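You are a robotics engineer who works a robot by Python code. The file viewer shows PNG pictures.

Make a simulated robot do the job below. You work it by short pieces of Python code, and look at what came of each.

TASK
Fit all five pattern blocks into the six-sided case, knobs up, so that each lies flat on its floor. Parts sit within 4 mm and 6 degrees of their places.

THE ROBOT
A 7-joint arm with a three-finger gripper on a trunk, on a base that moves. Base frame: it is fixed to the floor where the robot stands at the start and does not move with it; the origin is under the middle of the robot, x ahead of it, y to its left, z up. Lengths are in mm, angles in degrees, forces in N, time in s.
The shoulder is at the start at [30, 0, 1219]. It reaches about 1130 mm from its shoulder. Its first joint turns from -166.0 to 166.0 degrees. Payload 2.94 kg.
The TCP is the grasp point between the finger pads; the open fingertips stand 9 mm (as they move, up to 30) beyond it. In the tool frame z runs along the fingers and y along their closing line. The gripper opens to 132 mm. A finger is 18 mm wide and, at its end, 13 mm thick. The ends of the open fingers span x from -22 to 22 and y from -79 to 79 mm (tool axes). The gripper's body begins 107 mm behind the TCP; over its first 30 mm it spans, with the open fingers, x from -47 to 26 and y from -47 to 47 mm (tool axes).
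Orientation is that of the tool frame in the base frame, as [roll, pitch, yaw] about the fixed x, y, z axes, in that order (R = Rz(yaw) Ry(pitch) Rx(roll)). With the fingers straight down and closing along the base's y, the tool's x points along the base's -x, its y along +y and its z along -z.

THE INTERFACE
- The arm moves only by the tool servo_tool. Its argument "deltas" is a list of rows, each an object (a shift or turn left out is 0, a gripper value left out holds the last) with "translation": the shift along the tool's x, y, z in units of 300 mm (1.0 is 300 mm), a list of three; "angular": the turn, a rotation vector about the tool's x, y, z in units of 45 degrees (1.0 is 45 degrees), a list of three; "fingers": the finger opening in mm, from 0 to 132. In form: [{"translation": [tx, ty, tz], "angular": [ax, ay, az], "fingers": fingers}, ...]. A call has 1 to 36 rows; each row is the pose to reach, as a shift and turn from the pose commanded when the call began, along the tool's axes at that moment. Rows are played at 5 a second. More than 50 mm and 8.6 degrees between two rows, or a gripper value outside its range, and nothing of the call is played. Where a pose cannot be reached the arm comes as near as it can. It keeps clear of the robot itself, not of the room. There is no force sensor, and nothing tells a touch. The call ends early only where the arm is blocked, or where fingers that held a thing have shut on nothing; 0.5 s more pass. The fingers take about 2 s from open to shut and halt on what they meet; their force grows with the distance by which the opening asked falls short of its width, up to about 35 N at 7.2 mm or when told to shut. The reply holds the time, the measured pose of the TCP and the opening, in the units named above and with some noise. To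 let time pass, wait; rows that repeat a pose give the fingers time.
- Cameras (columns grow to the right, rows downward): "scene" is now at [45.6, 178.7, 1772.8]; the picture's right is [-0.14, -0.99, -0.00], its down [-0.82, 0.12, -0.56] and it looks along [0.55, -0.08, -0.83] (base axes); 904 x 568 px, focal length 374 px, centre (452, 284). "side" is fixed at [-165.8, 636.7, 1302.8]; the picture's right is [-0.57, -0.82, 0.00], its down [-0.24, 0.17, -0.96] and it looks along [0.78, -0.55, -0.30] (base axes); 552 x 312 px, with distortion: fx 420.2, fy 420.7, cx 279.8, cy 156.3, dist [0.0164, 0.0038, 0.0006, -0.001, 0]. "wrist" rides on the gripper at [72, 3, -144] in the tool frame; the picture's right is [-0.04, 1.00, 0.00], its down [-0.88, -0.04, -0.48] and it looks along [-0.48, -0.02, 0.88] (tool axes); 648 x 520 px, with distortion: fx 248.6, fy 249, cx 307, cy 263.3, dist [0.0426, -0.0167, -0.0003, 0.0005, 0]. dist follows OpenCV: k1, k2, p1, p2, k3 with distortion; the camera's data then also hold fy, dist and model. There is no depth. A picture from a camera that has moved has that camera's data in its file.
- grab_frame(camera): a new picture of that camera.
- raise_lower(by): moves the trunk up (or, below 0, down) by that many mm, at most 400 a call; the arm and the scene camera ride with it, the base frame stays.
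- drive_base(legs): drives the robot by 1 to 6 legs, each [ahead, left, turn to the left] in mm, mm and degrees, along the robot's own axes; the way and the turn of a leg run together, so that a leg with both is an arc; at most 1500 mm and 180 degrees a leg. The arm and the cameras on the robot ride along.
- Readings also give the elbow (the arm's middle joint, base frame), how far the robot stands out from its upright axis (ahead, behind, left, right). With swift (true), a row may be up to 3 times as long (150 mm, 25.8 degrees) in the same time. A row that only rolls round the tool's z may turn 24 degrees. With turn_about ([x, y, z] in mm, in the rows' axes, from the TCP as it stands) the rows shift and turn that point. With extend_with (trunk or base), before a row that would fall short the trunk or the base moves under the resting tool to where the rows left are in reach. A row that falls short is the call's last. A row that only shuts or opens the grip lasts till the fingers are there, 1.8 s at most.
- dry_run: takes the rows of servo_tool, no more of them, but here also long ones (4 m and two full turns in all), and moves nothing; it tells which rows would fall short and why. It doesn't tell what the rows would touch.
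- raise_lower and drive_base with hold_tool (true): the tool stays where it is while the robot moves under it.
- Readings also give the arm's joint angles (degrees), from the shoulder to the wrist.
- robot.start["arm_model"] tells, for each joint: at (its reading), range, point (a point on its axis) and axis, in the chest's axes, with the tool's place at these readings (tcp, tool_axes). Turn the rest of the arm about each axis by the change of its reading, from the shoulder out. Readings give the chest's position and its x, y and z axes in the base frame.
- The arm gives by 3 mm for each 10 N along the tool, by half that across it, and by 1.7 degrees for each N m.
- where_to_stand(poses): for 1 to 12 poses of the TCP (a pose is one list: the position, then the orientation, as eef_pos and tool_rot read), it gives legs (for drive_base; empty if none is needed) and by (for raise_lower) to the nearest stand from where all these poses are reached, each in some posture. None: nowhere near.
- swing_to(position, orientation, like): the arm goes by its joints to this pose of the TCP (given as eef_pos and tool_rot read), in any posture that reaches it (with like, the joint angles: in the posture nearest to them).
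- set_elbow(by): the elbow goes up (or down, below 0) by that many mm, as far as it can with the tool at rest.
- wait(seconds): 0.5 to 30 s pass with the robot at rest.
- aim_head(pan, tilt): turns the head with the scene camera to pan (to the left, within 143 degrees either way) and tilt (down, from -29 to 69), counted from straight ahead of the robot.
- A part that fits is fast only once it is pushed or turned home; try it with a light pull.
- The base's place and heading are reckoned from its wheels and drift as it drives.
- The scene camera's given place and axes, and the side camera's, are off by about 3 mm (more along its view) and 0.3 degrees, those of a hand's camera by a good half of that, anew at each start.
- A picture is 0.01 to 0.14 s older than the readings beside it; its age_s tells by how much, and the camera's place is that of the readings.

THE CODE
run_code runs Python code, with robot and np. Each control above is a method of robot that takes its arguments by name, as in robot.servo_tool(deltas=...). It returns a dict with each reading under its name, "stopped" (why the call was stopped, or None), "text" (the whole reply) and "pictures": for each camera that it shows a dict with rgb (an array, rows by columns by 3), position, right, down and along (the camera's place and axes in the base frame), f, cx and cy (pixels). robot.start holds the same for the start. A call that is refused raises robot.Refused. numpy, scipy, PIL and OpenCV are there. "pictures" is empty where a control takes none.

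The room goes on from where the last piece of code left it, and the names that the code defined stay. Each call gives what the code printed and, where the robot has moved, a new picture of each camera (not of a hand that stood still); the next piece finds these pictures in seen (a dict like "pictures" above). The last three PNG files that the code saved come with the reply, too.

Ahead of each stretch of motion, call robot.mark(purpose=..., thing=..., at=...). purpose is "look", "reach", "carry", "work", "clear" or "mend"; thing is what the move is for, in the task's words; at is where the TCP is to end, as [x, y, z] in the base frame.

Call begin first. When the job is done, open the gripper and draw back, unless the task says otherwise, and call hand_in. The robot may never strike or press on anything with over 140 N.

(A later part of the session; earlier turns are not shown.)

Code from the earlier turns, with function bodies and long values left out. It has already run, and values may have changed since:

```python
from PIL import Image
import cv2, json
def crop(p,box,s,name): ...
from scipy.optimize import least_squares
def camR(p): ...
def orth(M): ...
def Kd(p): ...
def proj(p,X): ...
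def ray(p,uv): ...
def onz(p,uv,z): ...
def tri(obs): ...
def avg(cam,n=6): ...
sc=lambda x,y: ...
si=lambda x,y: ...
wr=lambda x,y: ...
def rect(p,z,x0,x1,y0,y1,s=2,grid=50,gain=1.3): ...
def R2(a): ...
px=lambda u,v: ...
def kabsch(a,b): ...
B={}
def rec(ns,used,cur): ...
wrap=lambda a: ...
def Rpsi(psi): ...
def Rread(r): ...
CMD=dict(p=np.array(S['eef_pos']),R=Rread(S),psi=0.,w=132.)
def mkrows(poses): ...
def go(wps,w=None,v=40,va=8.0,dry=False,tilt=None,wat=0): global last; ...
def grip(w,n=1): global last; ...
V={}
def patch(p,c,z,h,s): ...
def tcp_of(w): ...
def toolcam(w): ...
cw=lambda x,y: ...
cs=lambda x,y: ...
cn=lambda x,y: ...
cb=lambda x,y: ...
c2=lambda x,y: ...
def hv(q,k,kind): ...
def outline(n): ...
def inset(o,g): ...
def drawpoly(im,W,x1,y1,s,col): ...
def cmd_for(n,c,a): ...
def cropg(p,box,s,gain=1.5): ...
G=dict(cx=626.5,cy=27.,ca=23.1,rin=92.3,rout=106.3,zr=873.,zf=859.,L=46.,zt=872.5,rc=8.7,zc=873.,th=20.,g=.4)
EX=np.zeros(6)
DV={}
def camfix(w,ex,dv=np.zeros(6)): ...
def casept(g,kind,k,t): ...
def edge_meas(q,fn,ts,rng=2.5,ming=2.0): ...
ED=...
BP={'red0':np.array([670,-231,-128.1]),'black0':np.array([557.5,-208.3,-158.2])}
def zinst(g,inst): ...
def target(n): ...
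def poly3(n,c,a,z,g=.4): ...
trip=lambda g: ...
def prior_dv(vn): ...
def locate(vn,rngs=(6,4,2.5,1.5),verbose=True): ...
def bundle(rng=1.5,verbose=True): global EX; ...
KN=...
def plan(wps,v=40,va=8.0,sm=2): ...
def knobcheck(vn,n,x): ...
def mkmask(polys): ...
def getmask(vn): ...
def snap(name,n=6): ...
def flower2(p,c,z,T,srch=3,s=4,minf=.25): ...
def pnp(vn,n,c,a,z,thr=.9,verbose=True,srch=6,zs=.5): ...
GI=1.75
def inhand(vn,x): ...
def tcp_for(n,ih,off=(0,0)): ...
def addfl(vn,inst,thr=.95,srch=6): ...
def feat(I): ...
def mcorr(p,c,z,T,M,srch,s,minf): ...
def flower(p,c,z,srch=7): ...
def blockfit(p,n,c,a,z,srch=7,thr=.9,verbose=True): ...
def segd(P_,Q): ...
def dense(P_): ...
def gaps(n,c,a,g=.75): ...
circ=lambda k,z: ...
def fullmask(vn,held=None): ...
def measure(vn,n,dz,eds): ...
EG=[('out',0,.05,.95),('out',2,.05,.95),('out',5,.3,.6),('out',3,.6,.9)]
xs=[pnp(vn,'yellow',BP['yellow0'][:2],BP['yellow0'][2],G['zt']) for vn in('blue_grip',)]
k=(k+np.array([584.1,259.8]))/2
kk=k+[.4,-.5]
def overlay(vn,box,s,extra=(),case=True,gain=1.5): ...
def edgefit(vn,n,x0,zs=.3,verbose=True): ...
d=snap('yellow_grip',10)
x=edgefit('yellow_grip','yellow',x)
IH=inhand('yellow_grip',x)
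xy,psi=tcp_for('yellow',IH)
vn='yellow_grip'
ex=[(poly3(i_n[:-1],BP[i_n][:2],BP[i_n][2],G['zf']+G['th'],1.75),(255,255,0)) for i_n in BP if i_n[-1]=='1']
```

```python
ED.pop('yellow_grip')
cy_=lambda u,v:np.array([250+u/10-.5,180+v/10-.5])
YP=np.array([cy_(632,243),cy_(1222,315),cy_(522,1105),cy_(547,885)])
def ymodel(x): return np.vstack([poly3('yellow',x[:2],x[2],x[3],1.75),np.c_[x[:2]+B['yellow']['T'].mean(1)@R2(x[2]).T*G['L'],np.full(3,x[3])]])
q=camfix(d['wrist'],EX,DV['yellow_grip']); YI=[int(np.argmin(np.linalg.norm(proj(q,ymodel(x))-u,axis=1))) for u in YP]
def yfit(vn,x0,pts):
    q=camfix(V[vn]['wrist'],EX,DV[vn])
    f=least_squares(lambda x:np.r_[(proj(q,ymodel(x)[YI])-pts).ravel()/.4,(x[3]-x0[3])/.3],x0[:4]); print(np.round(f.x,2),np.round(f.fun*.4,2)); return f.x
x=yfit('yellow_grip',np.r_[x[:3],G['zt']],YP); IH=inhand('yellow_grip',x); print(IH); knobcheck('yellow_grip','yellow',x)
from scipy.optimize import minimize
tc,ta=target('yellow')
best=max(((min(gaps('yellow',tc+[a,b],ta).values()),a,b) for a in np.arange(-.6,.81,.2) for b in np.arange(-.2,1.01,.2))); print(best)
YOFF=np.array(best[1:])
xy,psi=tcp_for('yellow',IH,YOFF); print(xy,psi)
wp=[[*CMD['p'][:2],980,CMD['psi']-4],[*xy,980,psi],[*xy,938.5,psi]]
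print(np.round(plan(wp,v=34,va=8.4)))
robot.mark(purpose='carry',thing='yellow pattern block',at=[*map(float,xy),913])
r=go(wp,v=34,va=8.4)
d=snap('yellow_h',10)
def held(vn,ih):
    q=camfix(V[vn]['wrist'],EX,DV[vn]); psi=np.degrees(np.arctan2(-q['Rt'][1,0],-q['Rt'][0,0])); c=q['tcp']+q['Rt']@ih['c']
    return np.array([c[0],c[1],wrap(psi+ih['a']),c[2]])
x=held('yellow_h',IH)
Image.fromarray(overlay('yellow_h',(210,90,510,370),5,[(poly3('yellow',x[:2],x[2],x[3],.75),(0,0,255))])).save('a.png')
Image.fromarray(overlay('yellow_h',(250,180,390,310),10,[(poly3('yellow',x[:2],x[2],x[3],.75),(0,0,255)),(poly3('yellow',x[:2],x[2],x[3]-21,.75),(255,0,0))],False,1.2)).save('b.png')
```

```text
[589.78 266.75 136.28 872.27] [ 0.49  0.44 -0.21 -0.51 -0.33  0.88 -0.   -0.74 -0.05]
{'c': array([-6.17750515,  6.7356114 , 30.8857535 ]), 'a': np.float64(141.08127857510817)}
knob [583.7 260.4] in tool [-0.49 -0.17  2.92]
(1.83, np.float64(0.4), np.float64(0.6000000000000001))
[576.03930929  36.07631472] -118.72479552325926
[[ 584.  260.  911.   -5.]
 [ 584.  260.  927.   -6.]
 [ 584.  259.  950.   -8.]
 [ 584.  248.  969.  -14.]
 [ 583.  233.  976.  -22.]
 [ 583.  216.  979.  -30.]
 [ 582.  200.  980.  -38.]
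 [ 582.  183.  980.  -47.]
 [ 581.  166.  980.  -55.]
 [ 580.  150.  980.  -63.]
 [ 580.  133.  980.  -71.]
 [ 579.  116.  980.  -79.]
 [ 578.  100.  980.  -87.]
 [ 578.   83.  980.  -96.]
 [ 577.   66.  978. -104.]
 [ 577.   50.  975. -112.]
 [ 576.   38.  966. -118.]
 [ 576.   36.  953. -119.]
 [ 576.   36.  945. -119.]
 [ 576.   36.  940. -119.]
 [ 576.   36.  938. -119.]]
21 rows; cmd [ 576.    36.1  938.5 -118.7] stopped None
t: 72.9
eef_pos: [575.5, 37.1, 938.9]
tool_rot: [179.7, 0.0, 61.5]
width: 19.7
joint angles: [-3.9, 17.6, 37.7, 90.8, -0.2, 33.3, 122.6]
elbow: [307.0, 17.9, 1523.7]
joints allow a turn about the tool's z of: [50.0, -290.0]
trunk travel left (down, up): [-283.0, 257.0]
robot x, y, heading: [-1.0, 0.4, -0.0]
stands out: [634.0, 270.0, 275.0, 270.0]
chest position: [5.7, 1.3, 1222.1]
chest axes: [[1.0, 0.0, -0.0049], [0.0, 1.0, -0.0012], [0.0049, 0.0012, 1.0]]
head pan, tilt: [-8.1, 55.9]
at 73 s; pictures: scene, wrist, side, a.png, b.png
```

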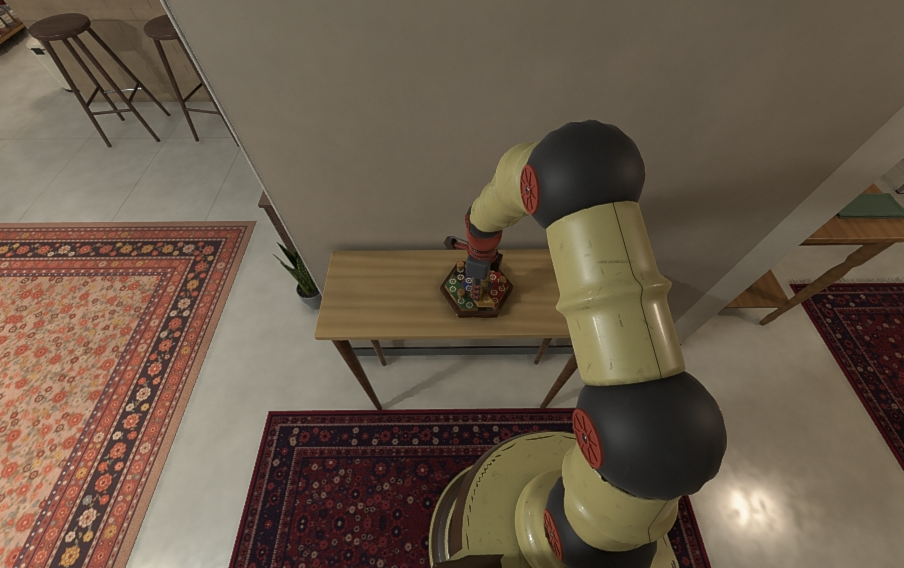

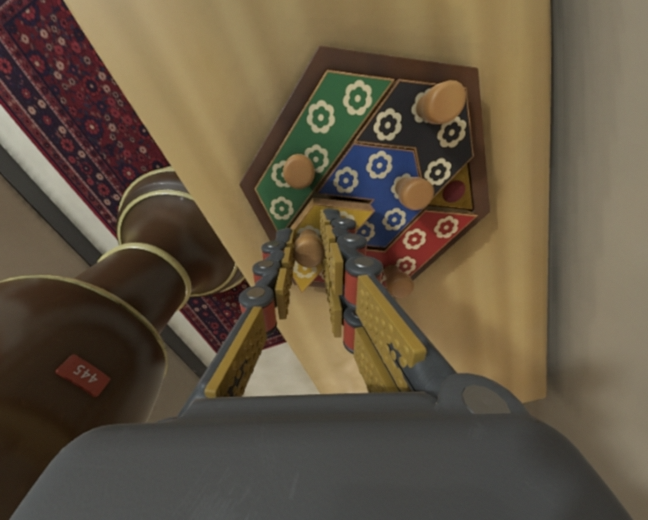

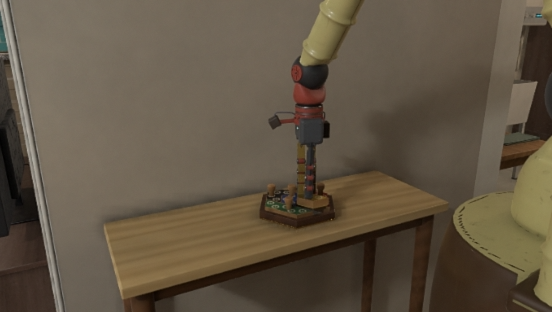

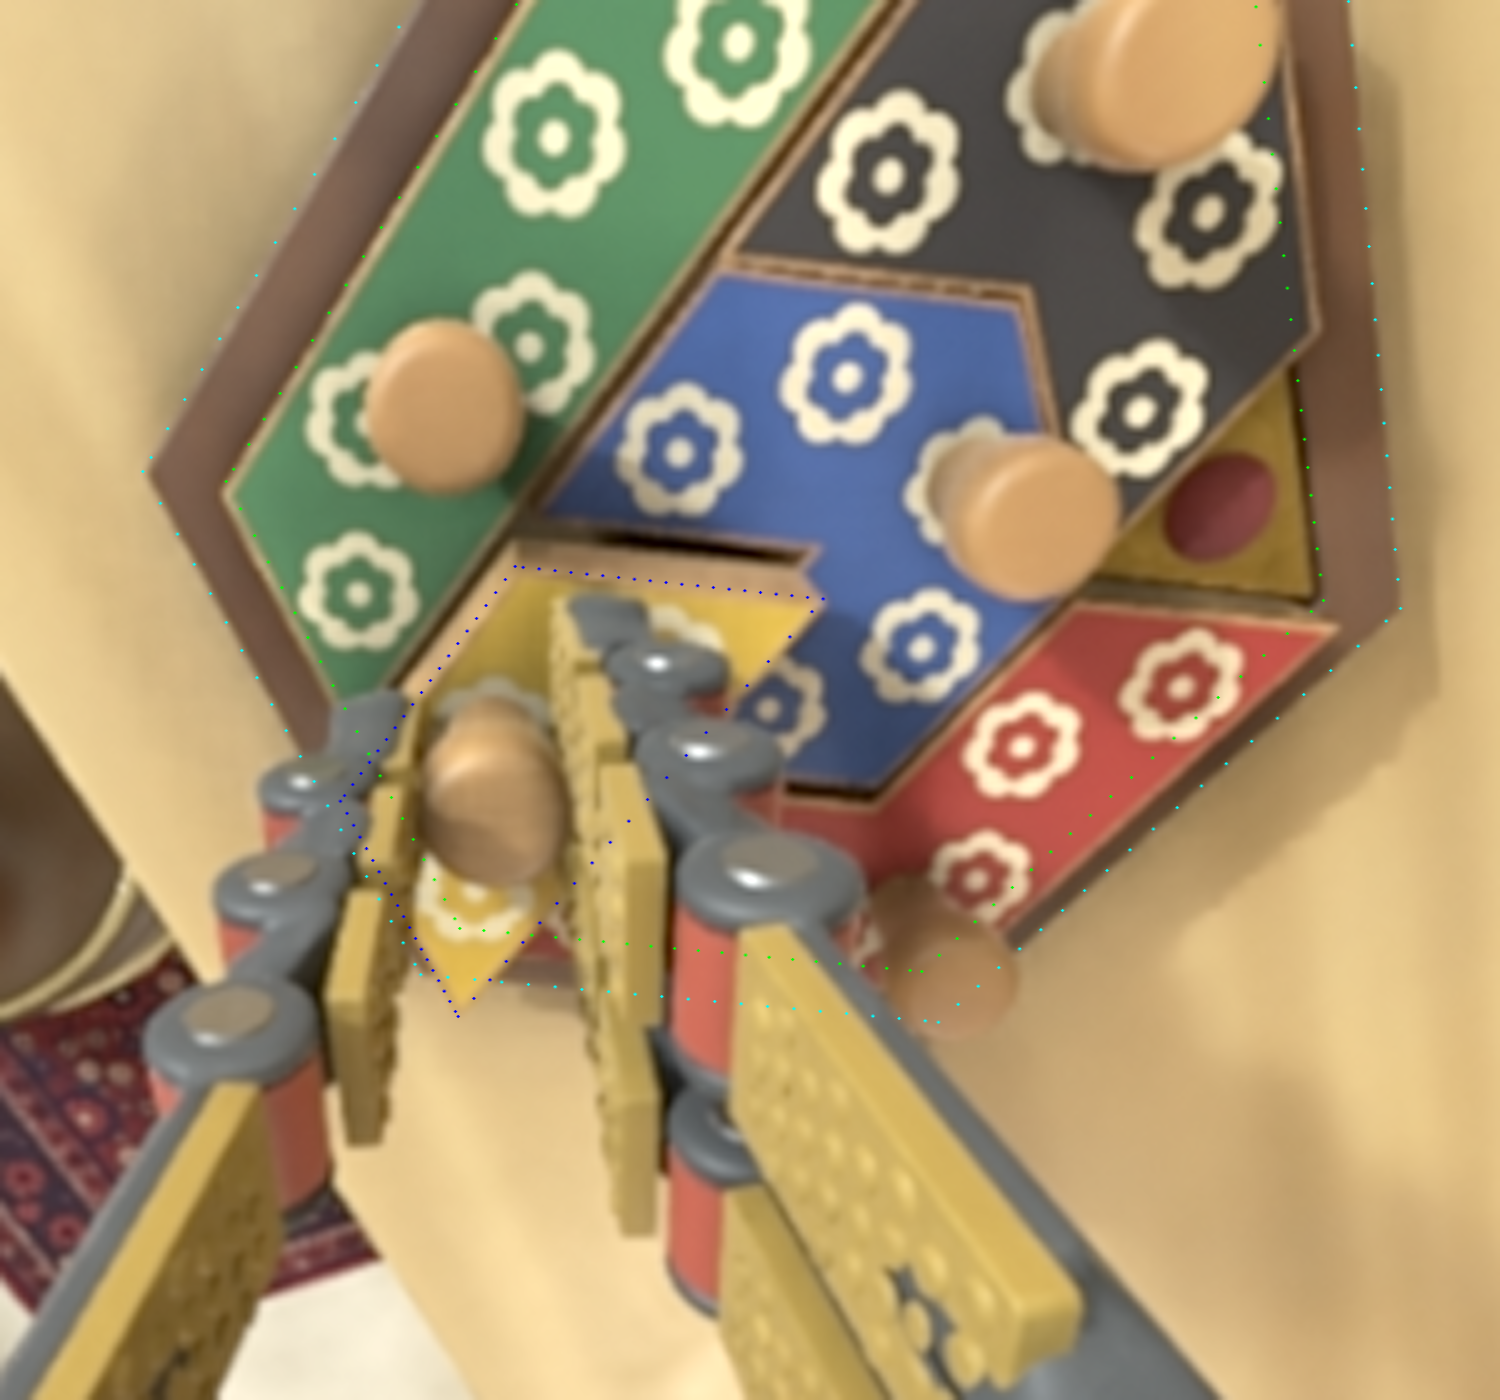

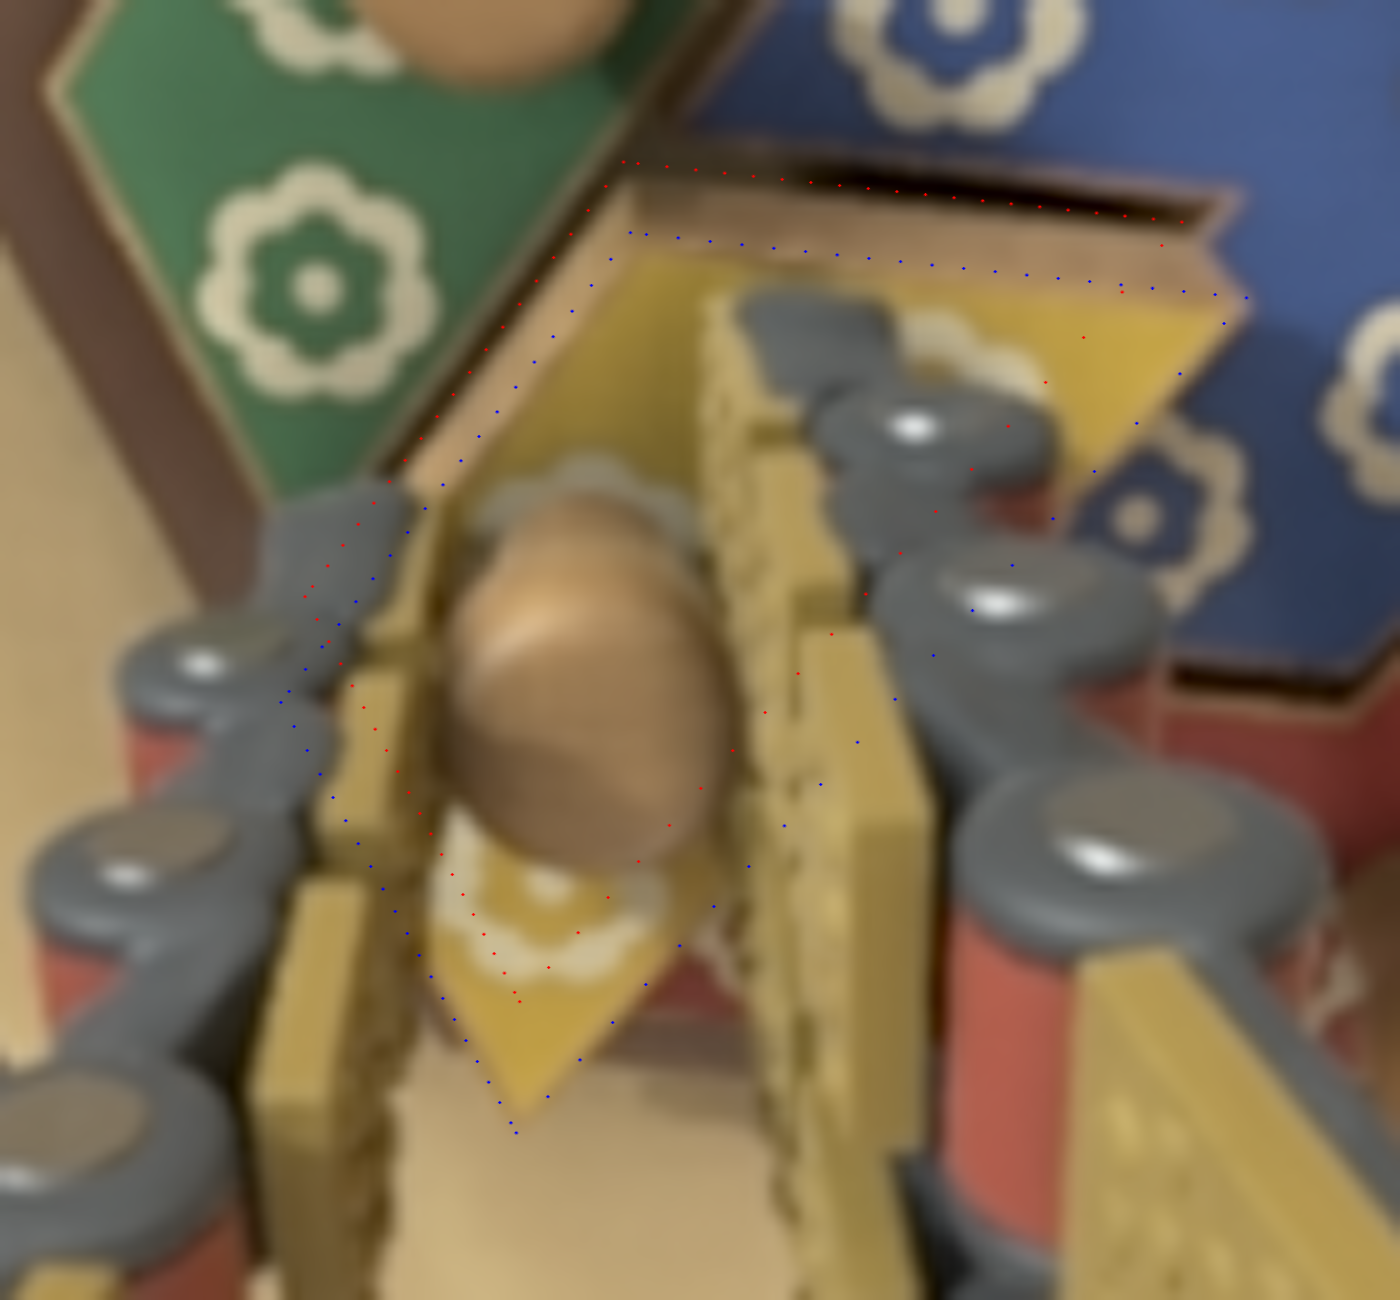

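```python
def ymeasure(vn):
    w=V[vn]['wrist']; x=held(vn,IH); w['mask']=fullmask(vn,('yellow',x))
    for inst in('red1','black1','blue1','green1'): addfl(vn,inst)
    ED[vn]=[('out',0,.05,.95),('out',1,.05,.95),('out',5,.05,.95),('out',4,.3,.95),('out',2,.05,.45),('circ',0,0,.93)]
    locate(vn); x=held(vn,IH); print('held',np.round(x,2),'off',np.round(x[:2]-target('yellow')[0],2),wrap(x[2]-target('yellow')[1]),gaps('yellow',x[:2],x[2]),'tcp',camfix(w,EX,DV[vn])['tcp'],'cmd',CMD['p'])
    return x
x=ymeasure('yellow_h')
for n in('red','black','blue','green'):
    y=pnp('yellow_h',n,BP[n+'1'][:2],BP[n+'1'][2],G['zf']+G['th'],verbose=False,zs=.2); print(n,np.round(y[:3]-BP[n+'1'],2),round(y[3],2))
```

```text
red c [620.42 -26.26] a 142.44 s 45.97 err 0.00 [0.977 1.    0.922 0.    0.    0.   ] [1.   1.   0.67 0.   0.   0.  ]
black c [681.43  50.31] a -37.23 s 45.95 err 0.02 [1.    0.    0.967 0.978] [1.   0.   0.86 0.88]
blue c [634.54  27.39] a -37.54 s 45.92 err 0.04 [0.987 1.    0.    0.989 0.985] [0.38 1.   0.   1.   1.  ]
green c [604.8   82.46] a 22.56 s 45.95 err 0.02 [0.984 0.984 0.993 0.993 1.   ] [1.   0.42 0.67 1.   1.  ]
locate yellow_h [-0.13  0.   -0.06 -0.19 -0.   -0.11] [('out', 0, -0.2), ('out', 1, 0.54), ('out', 5, 0.09), ('out', 4, 0.11), ('out', 2, -0.25), ('circ', 0, -0.09)]
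held [578.45  29.08  22.61 908.3 ] off [-0.16  2.25] 0.05473573588355407 {'red': 3.84, 'blue': 0.83, 'green': 0.49, 'w2': 1.16, 'w3': 4.05} tcp [575.27349271  37.79585135 939.14723199] cmd [576.03930929  36.07631472 938.5       ]
red [ 0.01 -0.04 -0.16] 882.44
black [ 0.01 -0.03 -0.11] 882.47
blue [ 0.04 -0.02 -0.1 ] 882.51
green [-0.27  0.14  0.11] 882.42
at 73 s; pictures: none, as the robot has not moved
```

```python
r=go([[576.35,35.4,936,CMD['psi']]],v=3)
d=snap('yellow_h2'); x=ymeasure('yellow_h2')
gp=gaps('yellow',x[:2],x[2])
if min(gp.values())>1.1:
    dxy=(target('yellow')[0]+[.5,.7]-x[:2])*.6
    r=go([[*(CMD['p'][:2]+dxy),934,CMD['psi']],[*(CMD['p'][:2]+dxy),912.6,CMD['psi']]],v=3.5)
    d=snap('yellow_in'); x=ymeasure('yellow_in')
    Image.fromarray(overlay('yellow_in',(210,90,510,370),5,[(poly3('yellow',x[:2],x[2],x[3],.75),(0,0,255))])).save('a.png'); crop(d['side'],(240,150,350,235),10,'b.png')
```

```text
3 rows; cmd [ 576.4   35.4  936.  -118.7] stopped None
t: 73.9
eef_pos: [576.8, 35.9, 936.0]
tool_rot: [179.7, 0.0, 61.5]
width: 19.7
joint angles: [-3.8, 18.0, 37.8, 90.5, -0.2, 33.1, 122.5]
elbow: [309.3, 18.9, 1521.9]
joints allow a turn about the tool's z of: [50.0, -290.0]
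trunk travel left (down, up): [-283.0, 257.0]
robot x, y, heading: [-1.0, 0.4, -0.0]
stands out: [635.0, 270.0, 275.0, 270.0]
chest position: [5.9, 1.3, 1222.1]
chest axes: [[1.0, 0.0, -0.005], [0.0, 1.0, -0.0012], [0.005, 0.0012, 1.0]]
head pan, tilt: [-8.1, 55.9]
red c [620.28 -25.9 ] a 142.36 s 45.93 err 0.00 [0.974 1.    0.923 0.    0.    0.   ] [1.   1.   0.68 0.   0.   0.  ]
black c [681.41  50.57] a -37.34 s 45.91 err 0.01 [1.    0.    0.97  0.981] [1.   0.   0.85 0.87]
blue c [634.53  27.72] a -37.65 s 45.91 err 0.05 [0.986 1.    0.    0.986 0.985] [0.33 1.   0.   1.   1.  ]
green c [604.86  82.86] a 22.44 s 45.96 err 0.01 [0.983 0.989 0.996 0.995 1.   ] [1.   0.39 0.68 1.   1.  ]
locate yellow_h2 [-0.42 -0.95 -0.14 -0.22 -0.05  0.08] [('out', 0, -0.15), ('out', 1, 0.56), ('out', 5, 0.06), ('out', 4, 0.07), ('out', 2, -0.27), ('circ', 0, -0.05)]
held [579.4   28.01  22.62 905.73] off [0.79 1.18] 0.06465489809264113 {'red': 2.48, 'blue': 1.1, 'green': 1.83, 'w2': 2.24, 'w3': 3.77} tcp [576.22875451  36.7258903  936.57800604] cmd [576.35  35.4  936.  ]
at 74 s; pictures: scene, wrist, side
```

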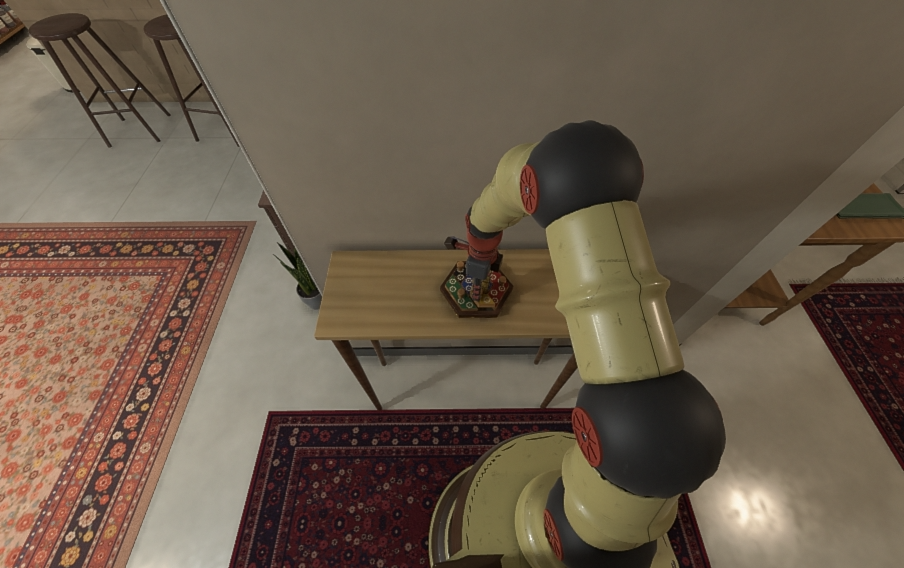

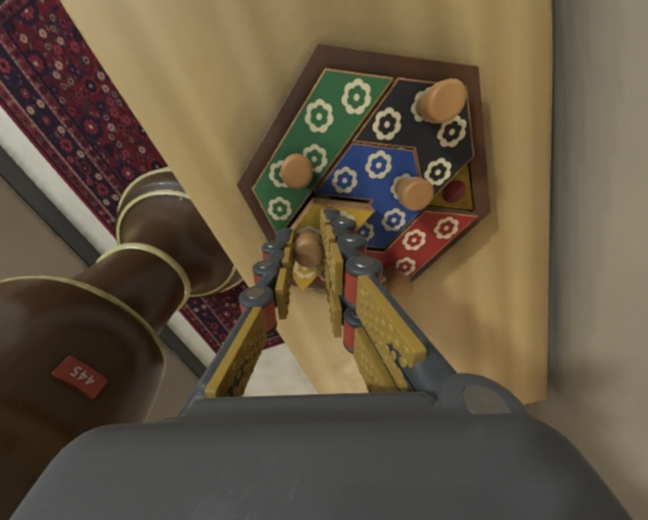

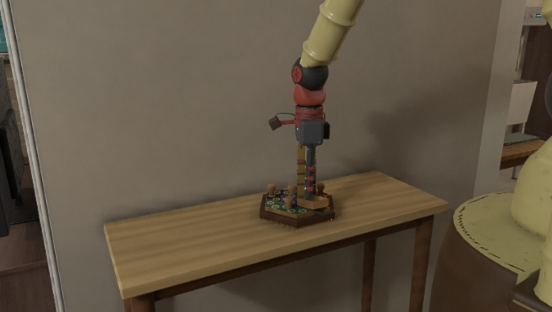

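```python
r=go([[576.2,35.2,934,CMD['psi']],[576.2,35.3,912.7,CMD['psi']]],v=3.5)
d=snap('yellow_in'); x=ymeasure('yellow_in')
Image.fromarray(overlay('yellow_in',(210,90,510,370),5,[(poly3('yellow',x[:2],x[2],x[3],.75),(0,0,255))])).save('a.png'); crop(d['side'],(240,150,350,235),10,'b.png')
```

```text
9 rows; cmd [ 576.2   35.3  912.7 -118.7] stopped None
t: 76.0
eef_pos: [576.8, 35.7, 913.2]
tool_rot: [179.7, 0.0, 61.5]
width: 19.7
joint angles: [-3.8, 20.0, 38.8, 89.7, -0.2, 30.9, 122.5]
elbow: [317.6, 16.9, 1508.9]
joints allow a turn about the tool's z of: [50.0, -290.0]
trunk travel left (down, up): [-283.0, 257.0]
robot x, y, heading: [-1.0, 0.4, -0.0]
stands out: [635.0, 270.0, 275.0, 270.0]
chest position: [5.7, 1.2, 1222.1]
chest axes: [[1.0, 0.0, -0.0048], [0.0, 1.0, -0.0012], [0.0048, 0.0012, 1.0]]
head pan, tilt: [-8.1, 55.9]
red c [620.23 -25.77] a 142.35 s 45.97 err 0.00 [0.975 1.    0.907 0.    0.    0.   ] [1.   1.   0.69 0.   0.   0.  ]
black c [681.34  50.75] a -37.30 s 45.94 err 0.00 [1.    0.    0.97  0.981] [1.   0.   0.81 0.86]
blue c [634.5   27.85] a -37.57 s 45.98 err 0.04 [0.986 1.    0.    0.99  0.987] [0.48 1.   0.   1.   0.91]
green c [604.76  82.98] a 22.49 s 45.97 err 0.04 [0.984 0.993 0.995 1.    0.996] [0.91 0.38 0.69 1.   1.  ]
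locate yellow_in [ 0.23 -0.69 -0.28 -0.17 -0.05 -0.01] [('out', 0, -0.19), ('out', 1, 0.69), ('out', 5, 0.06), ('out', 4, 0.15), ('out', 2, -0.28), ('circ', 0, -0.06)]
held [579.15  27.44  22.64 882.48] off [0.55 0.61] 0.0832637848967579 {'red': 2.04, 'blue': 1.68, 'green': 2.26, 'w2': 2.06, 'w3': 3.17} tcp [575.9606921   36.18460173 913.3171745 ] cmd [576.2  35.3 912.7]
at 76 s; pictures: scene, wrist, side, a.png, b.png
```

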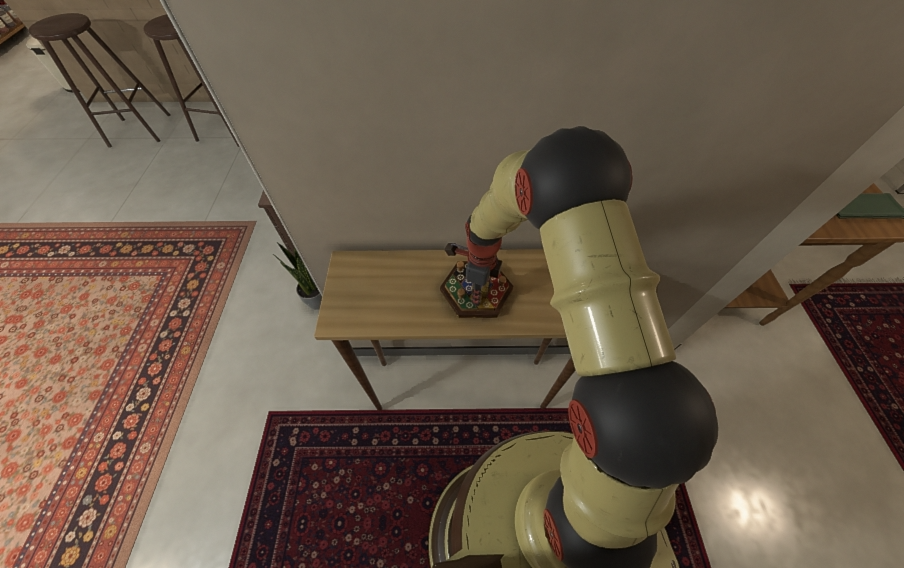

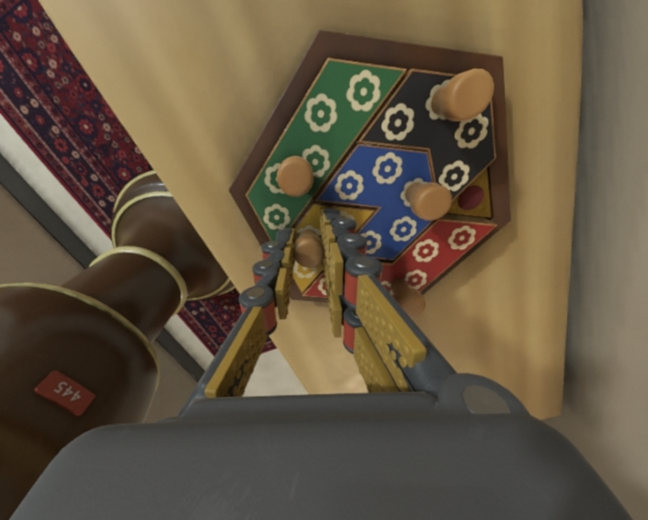

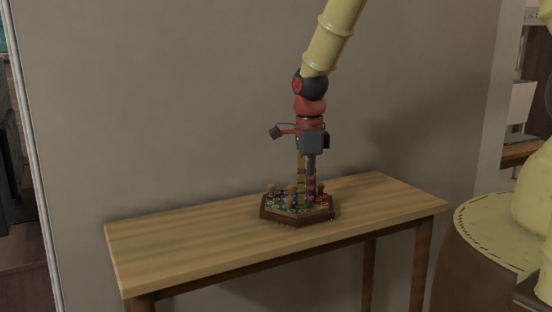

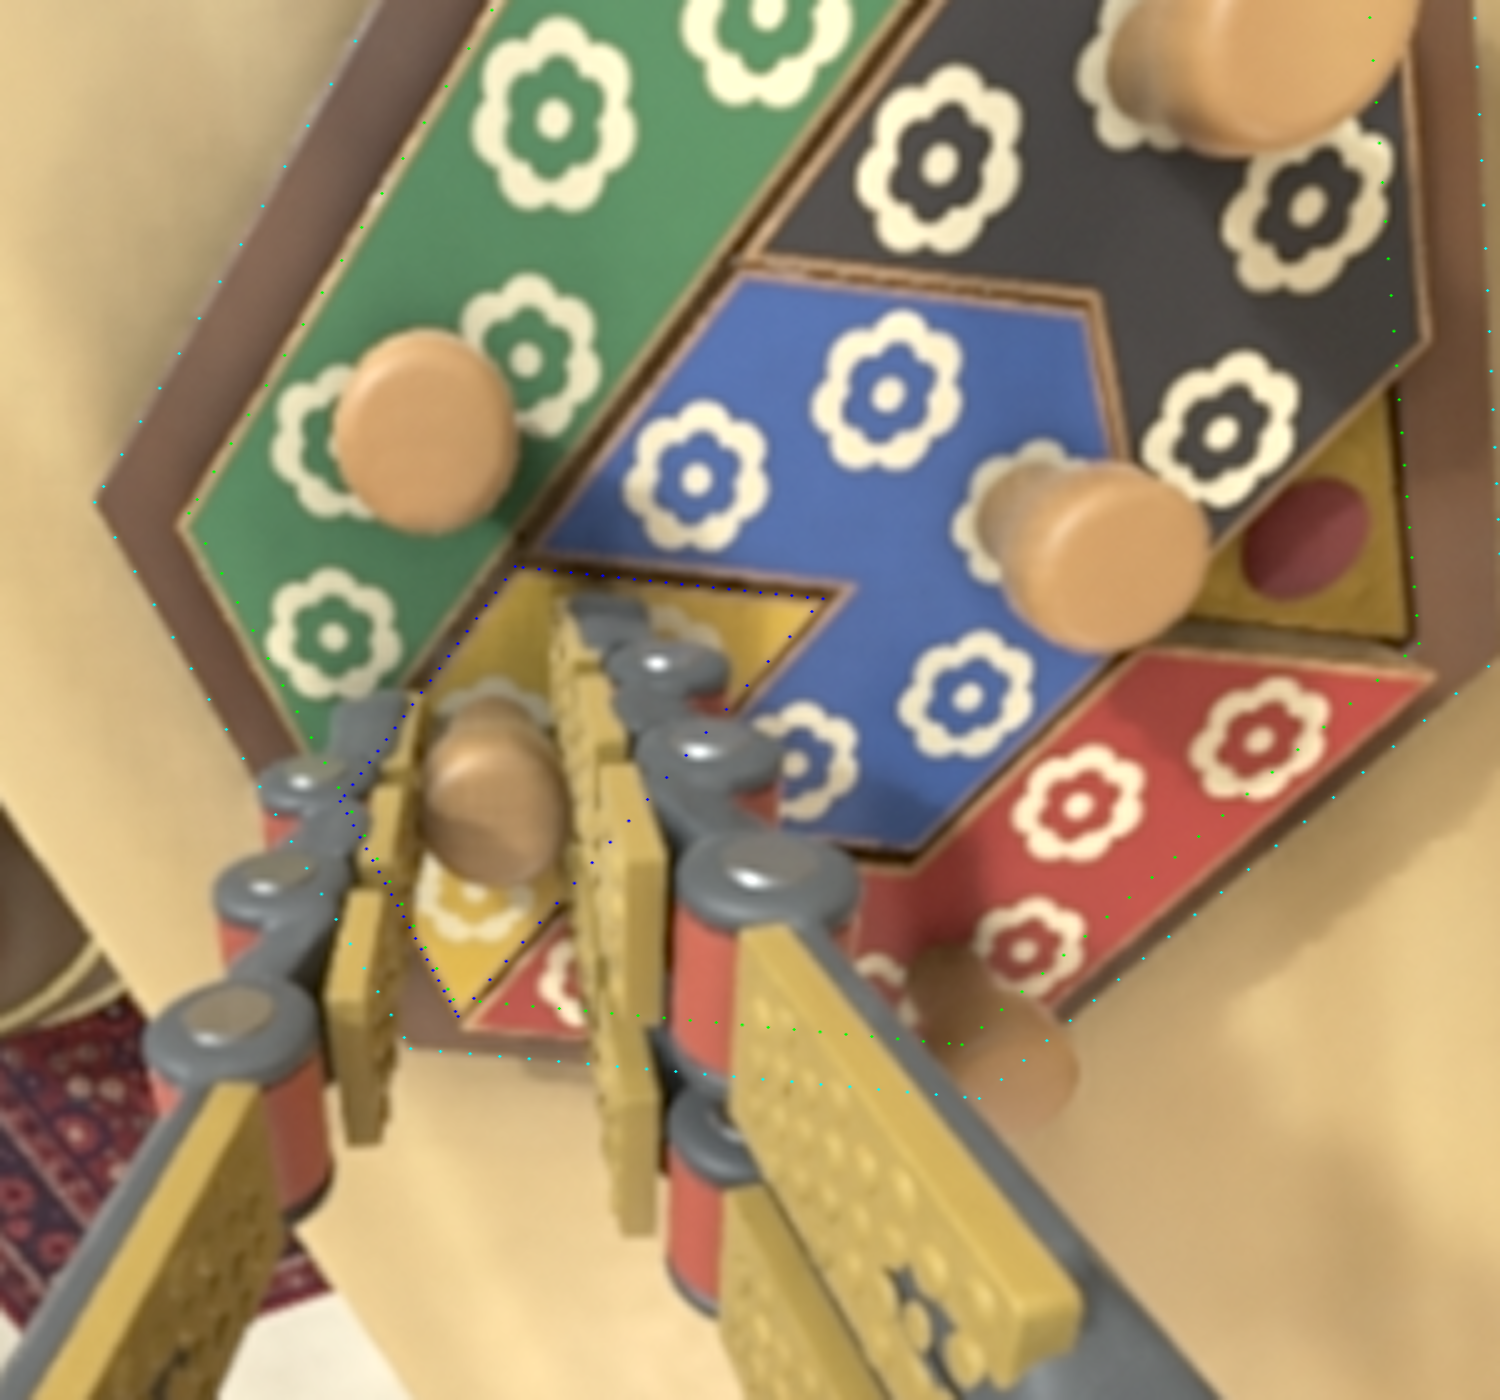

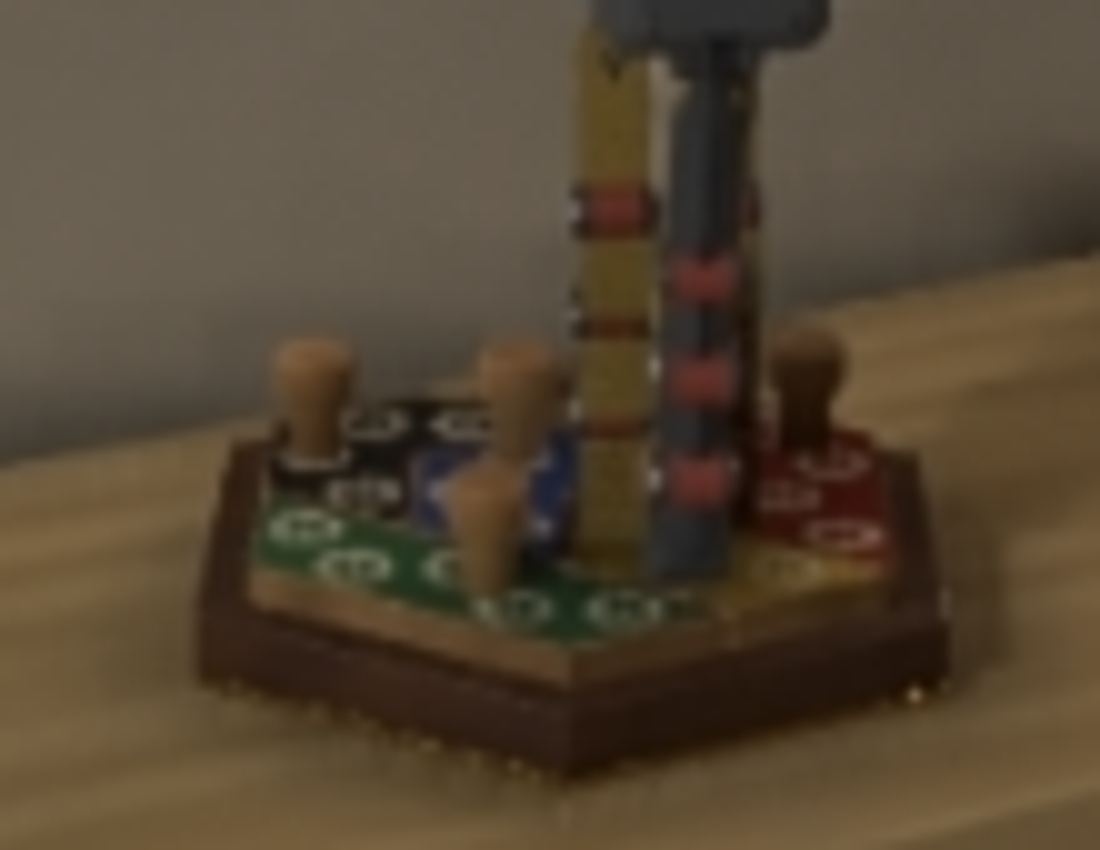

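```python
robot.mark(purpose='clear',thing='yellow pattern block',at=[540,-10,1070])
grip(38)
r=go([[*CMD['p'][:2],990,CMD['psi']],[540,-10,1070,CMD['psi']]],w=132,wat=4)
d=snap('end'); vn='end'; BP['yellow1']=x[:3].copy(); d['wrist']['mask']=fullmask(vn)
ED[vn]=[('out',0,.05,.95),('out',1,.05,.95),('out',5,.05,.95),('out',4,.3,.95),('out',2,.05,.95),('out',3,.05,.7),('circ',0,0,.93)]
locate(vn)
for n in B:
    y=pnp(vn,n,BP[n+'1'][:2],BP[n+'1'][2],G['zf']+G['th'],verbose=False,zs=3); tc,ta=target(n); print(n,'off',np.round(y[:2]-tc,1),'deg',round(wrap(y[2]-ta),1),'top z',round(y[3],1))
crop(d['wrist'],(220,40,450,250),5,'a.png'); crop(d['side'],(240,160,350,235),10,'b.png'); crop(d['scene'],(425,245,530,330),10,'c.png')
```

```text
stopped None [576.2, 37.4, 911.0] [179.7, 0.1, 61.5] 38.1
10 rows; cmd [ 540.   -10.  1070.  -118.7] stopped None
t: 79.4
eef_pos: [538.5, -8.9, 1070.4]
tool_rot: [179.7, -0.3, 61.0]
width: 131.7
joint angles: [1.2, 3.5, 32.8, 98.5, 0.2, 44.5, 117.5]
elbow: [210.3, -1.1, 1595.8]
joints allow a turn about the tool's z of: [50.0, -290.0]
trunk travel left (down, up): [-283.0, 257.0]
robot x, y, heading: [-1.0, 0.4, -0.0]
stands out: [624.0, 270.0, 275.0, 270.0]
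chest position: [4.2, 0.8, 1222.7]
chest axes: [[1.0, 0.0, -0.0039], [0.0, 1.0, -0.0008], [0.0039, 0.0008, 1.0]]
head pan, tilt: [-8.1, 55.9]
locate end [-0.66 -0.17  0.38 -0.07  0.11 -0.09] [('out', 0, -0.09), ('out', 1, 0.31), ('out', 5, 0.0), ('out', 4, 0.01), ('out', 2, -0.37), ('out', 3, 0.18), ('circ', 0, 0.08)]
green off [-0.9  1.1] deg -0.2 top z 882.8
blue off [1.1 0.5] deg -0.1 top z 882.6
yellow off [0.5 0.2] deg -0.2 top z 882.7
red off [-0.9 -0.7] deg -0.2 top z 882.6
black off [0.4 0.7] deg 0.2 top z 882.2
at 79 s; pictures: scene, wrist, side, a.png, b.png, c.png
```

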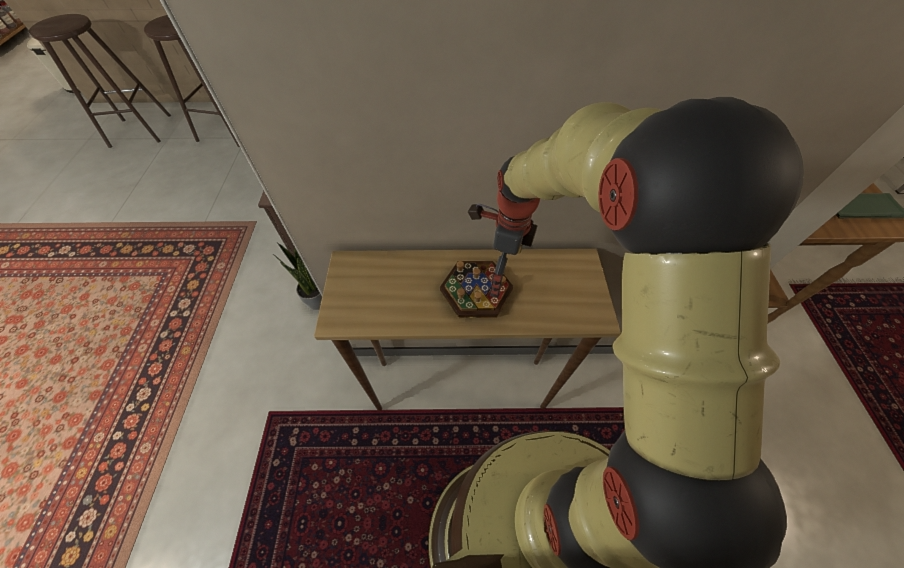

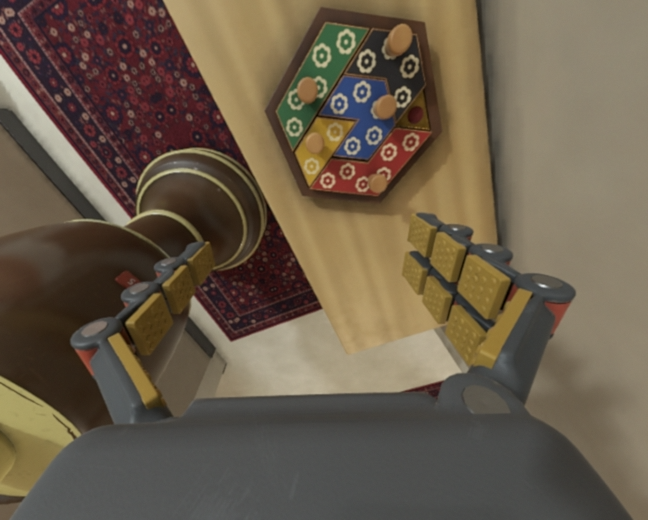

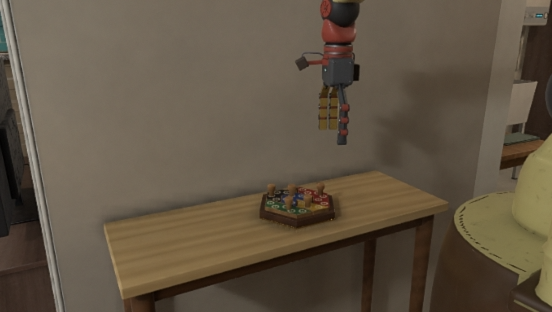

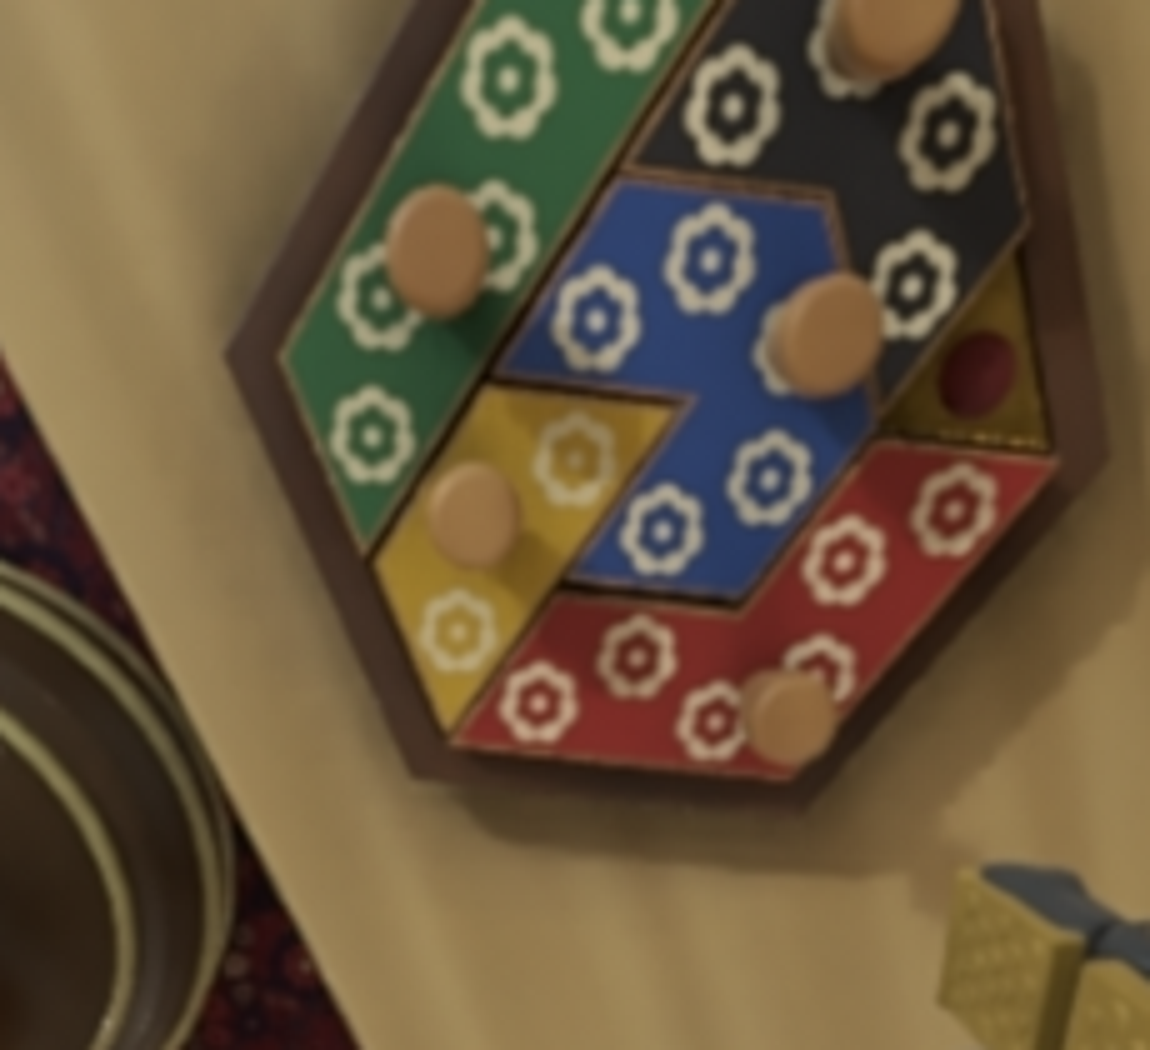

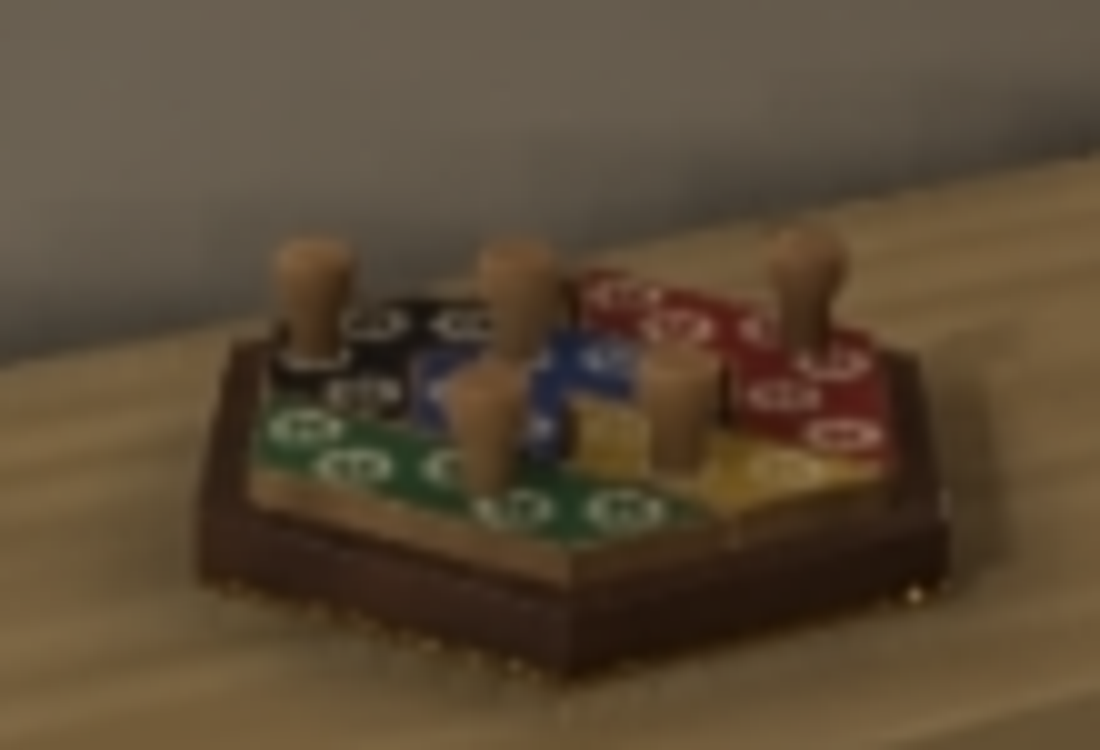

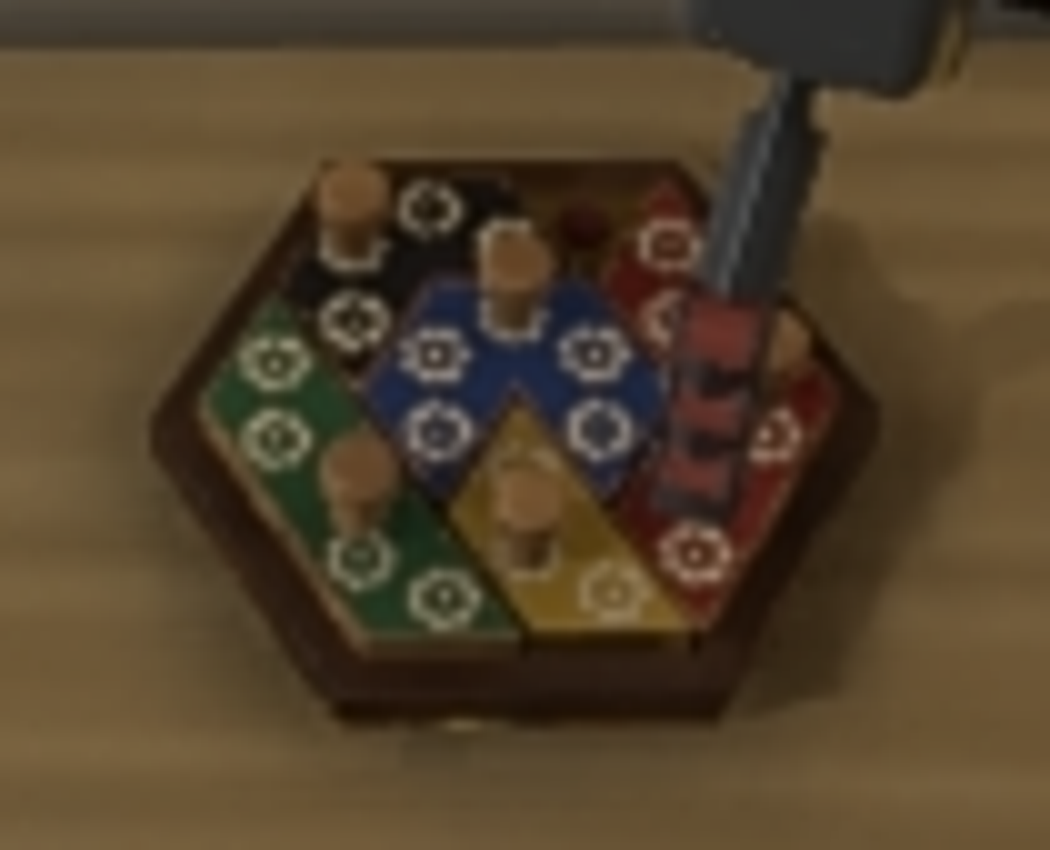

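Request:
hand_in()

```text
Handed in.
```

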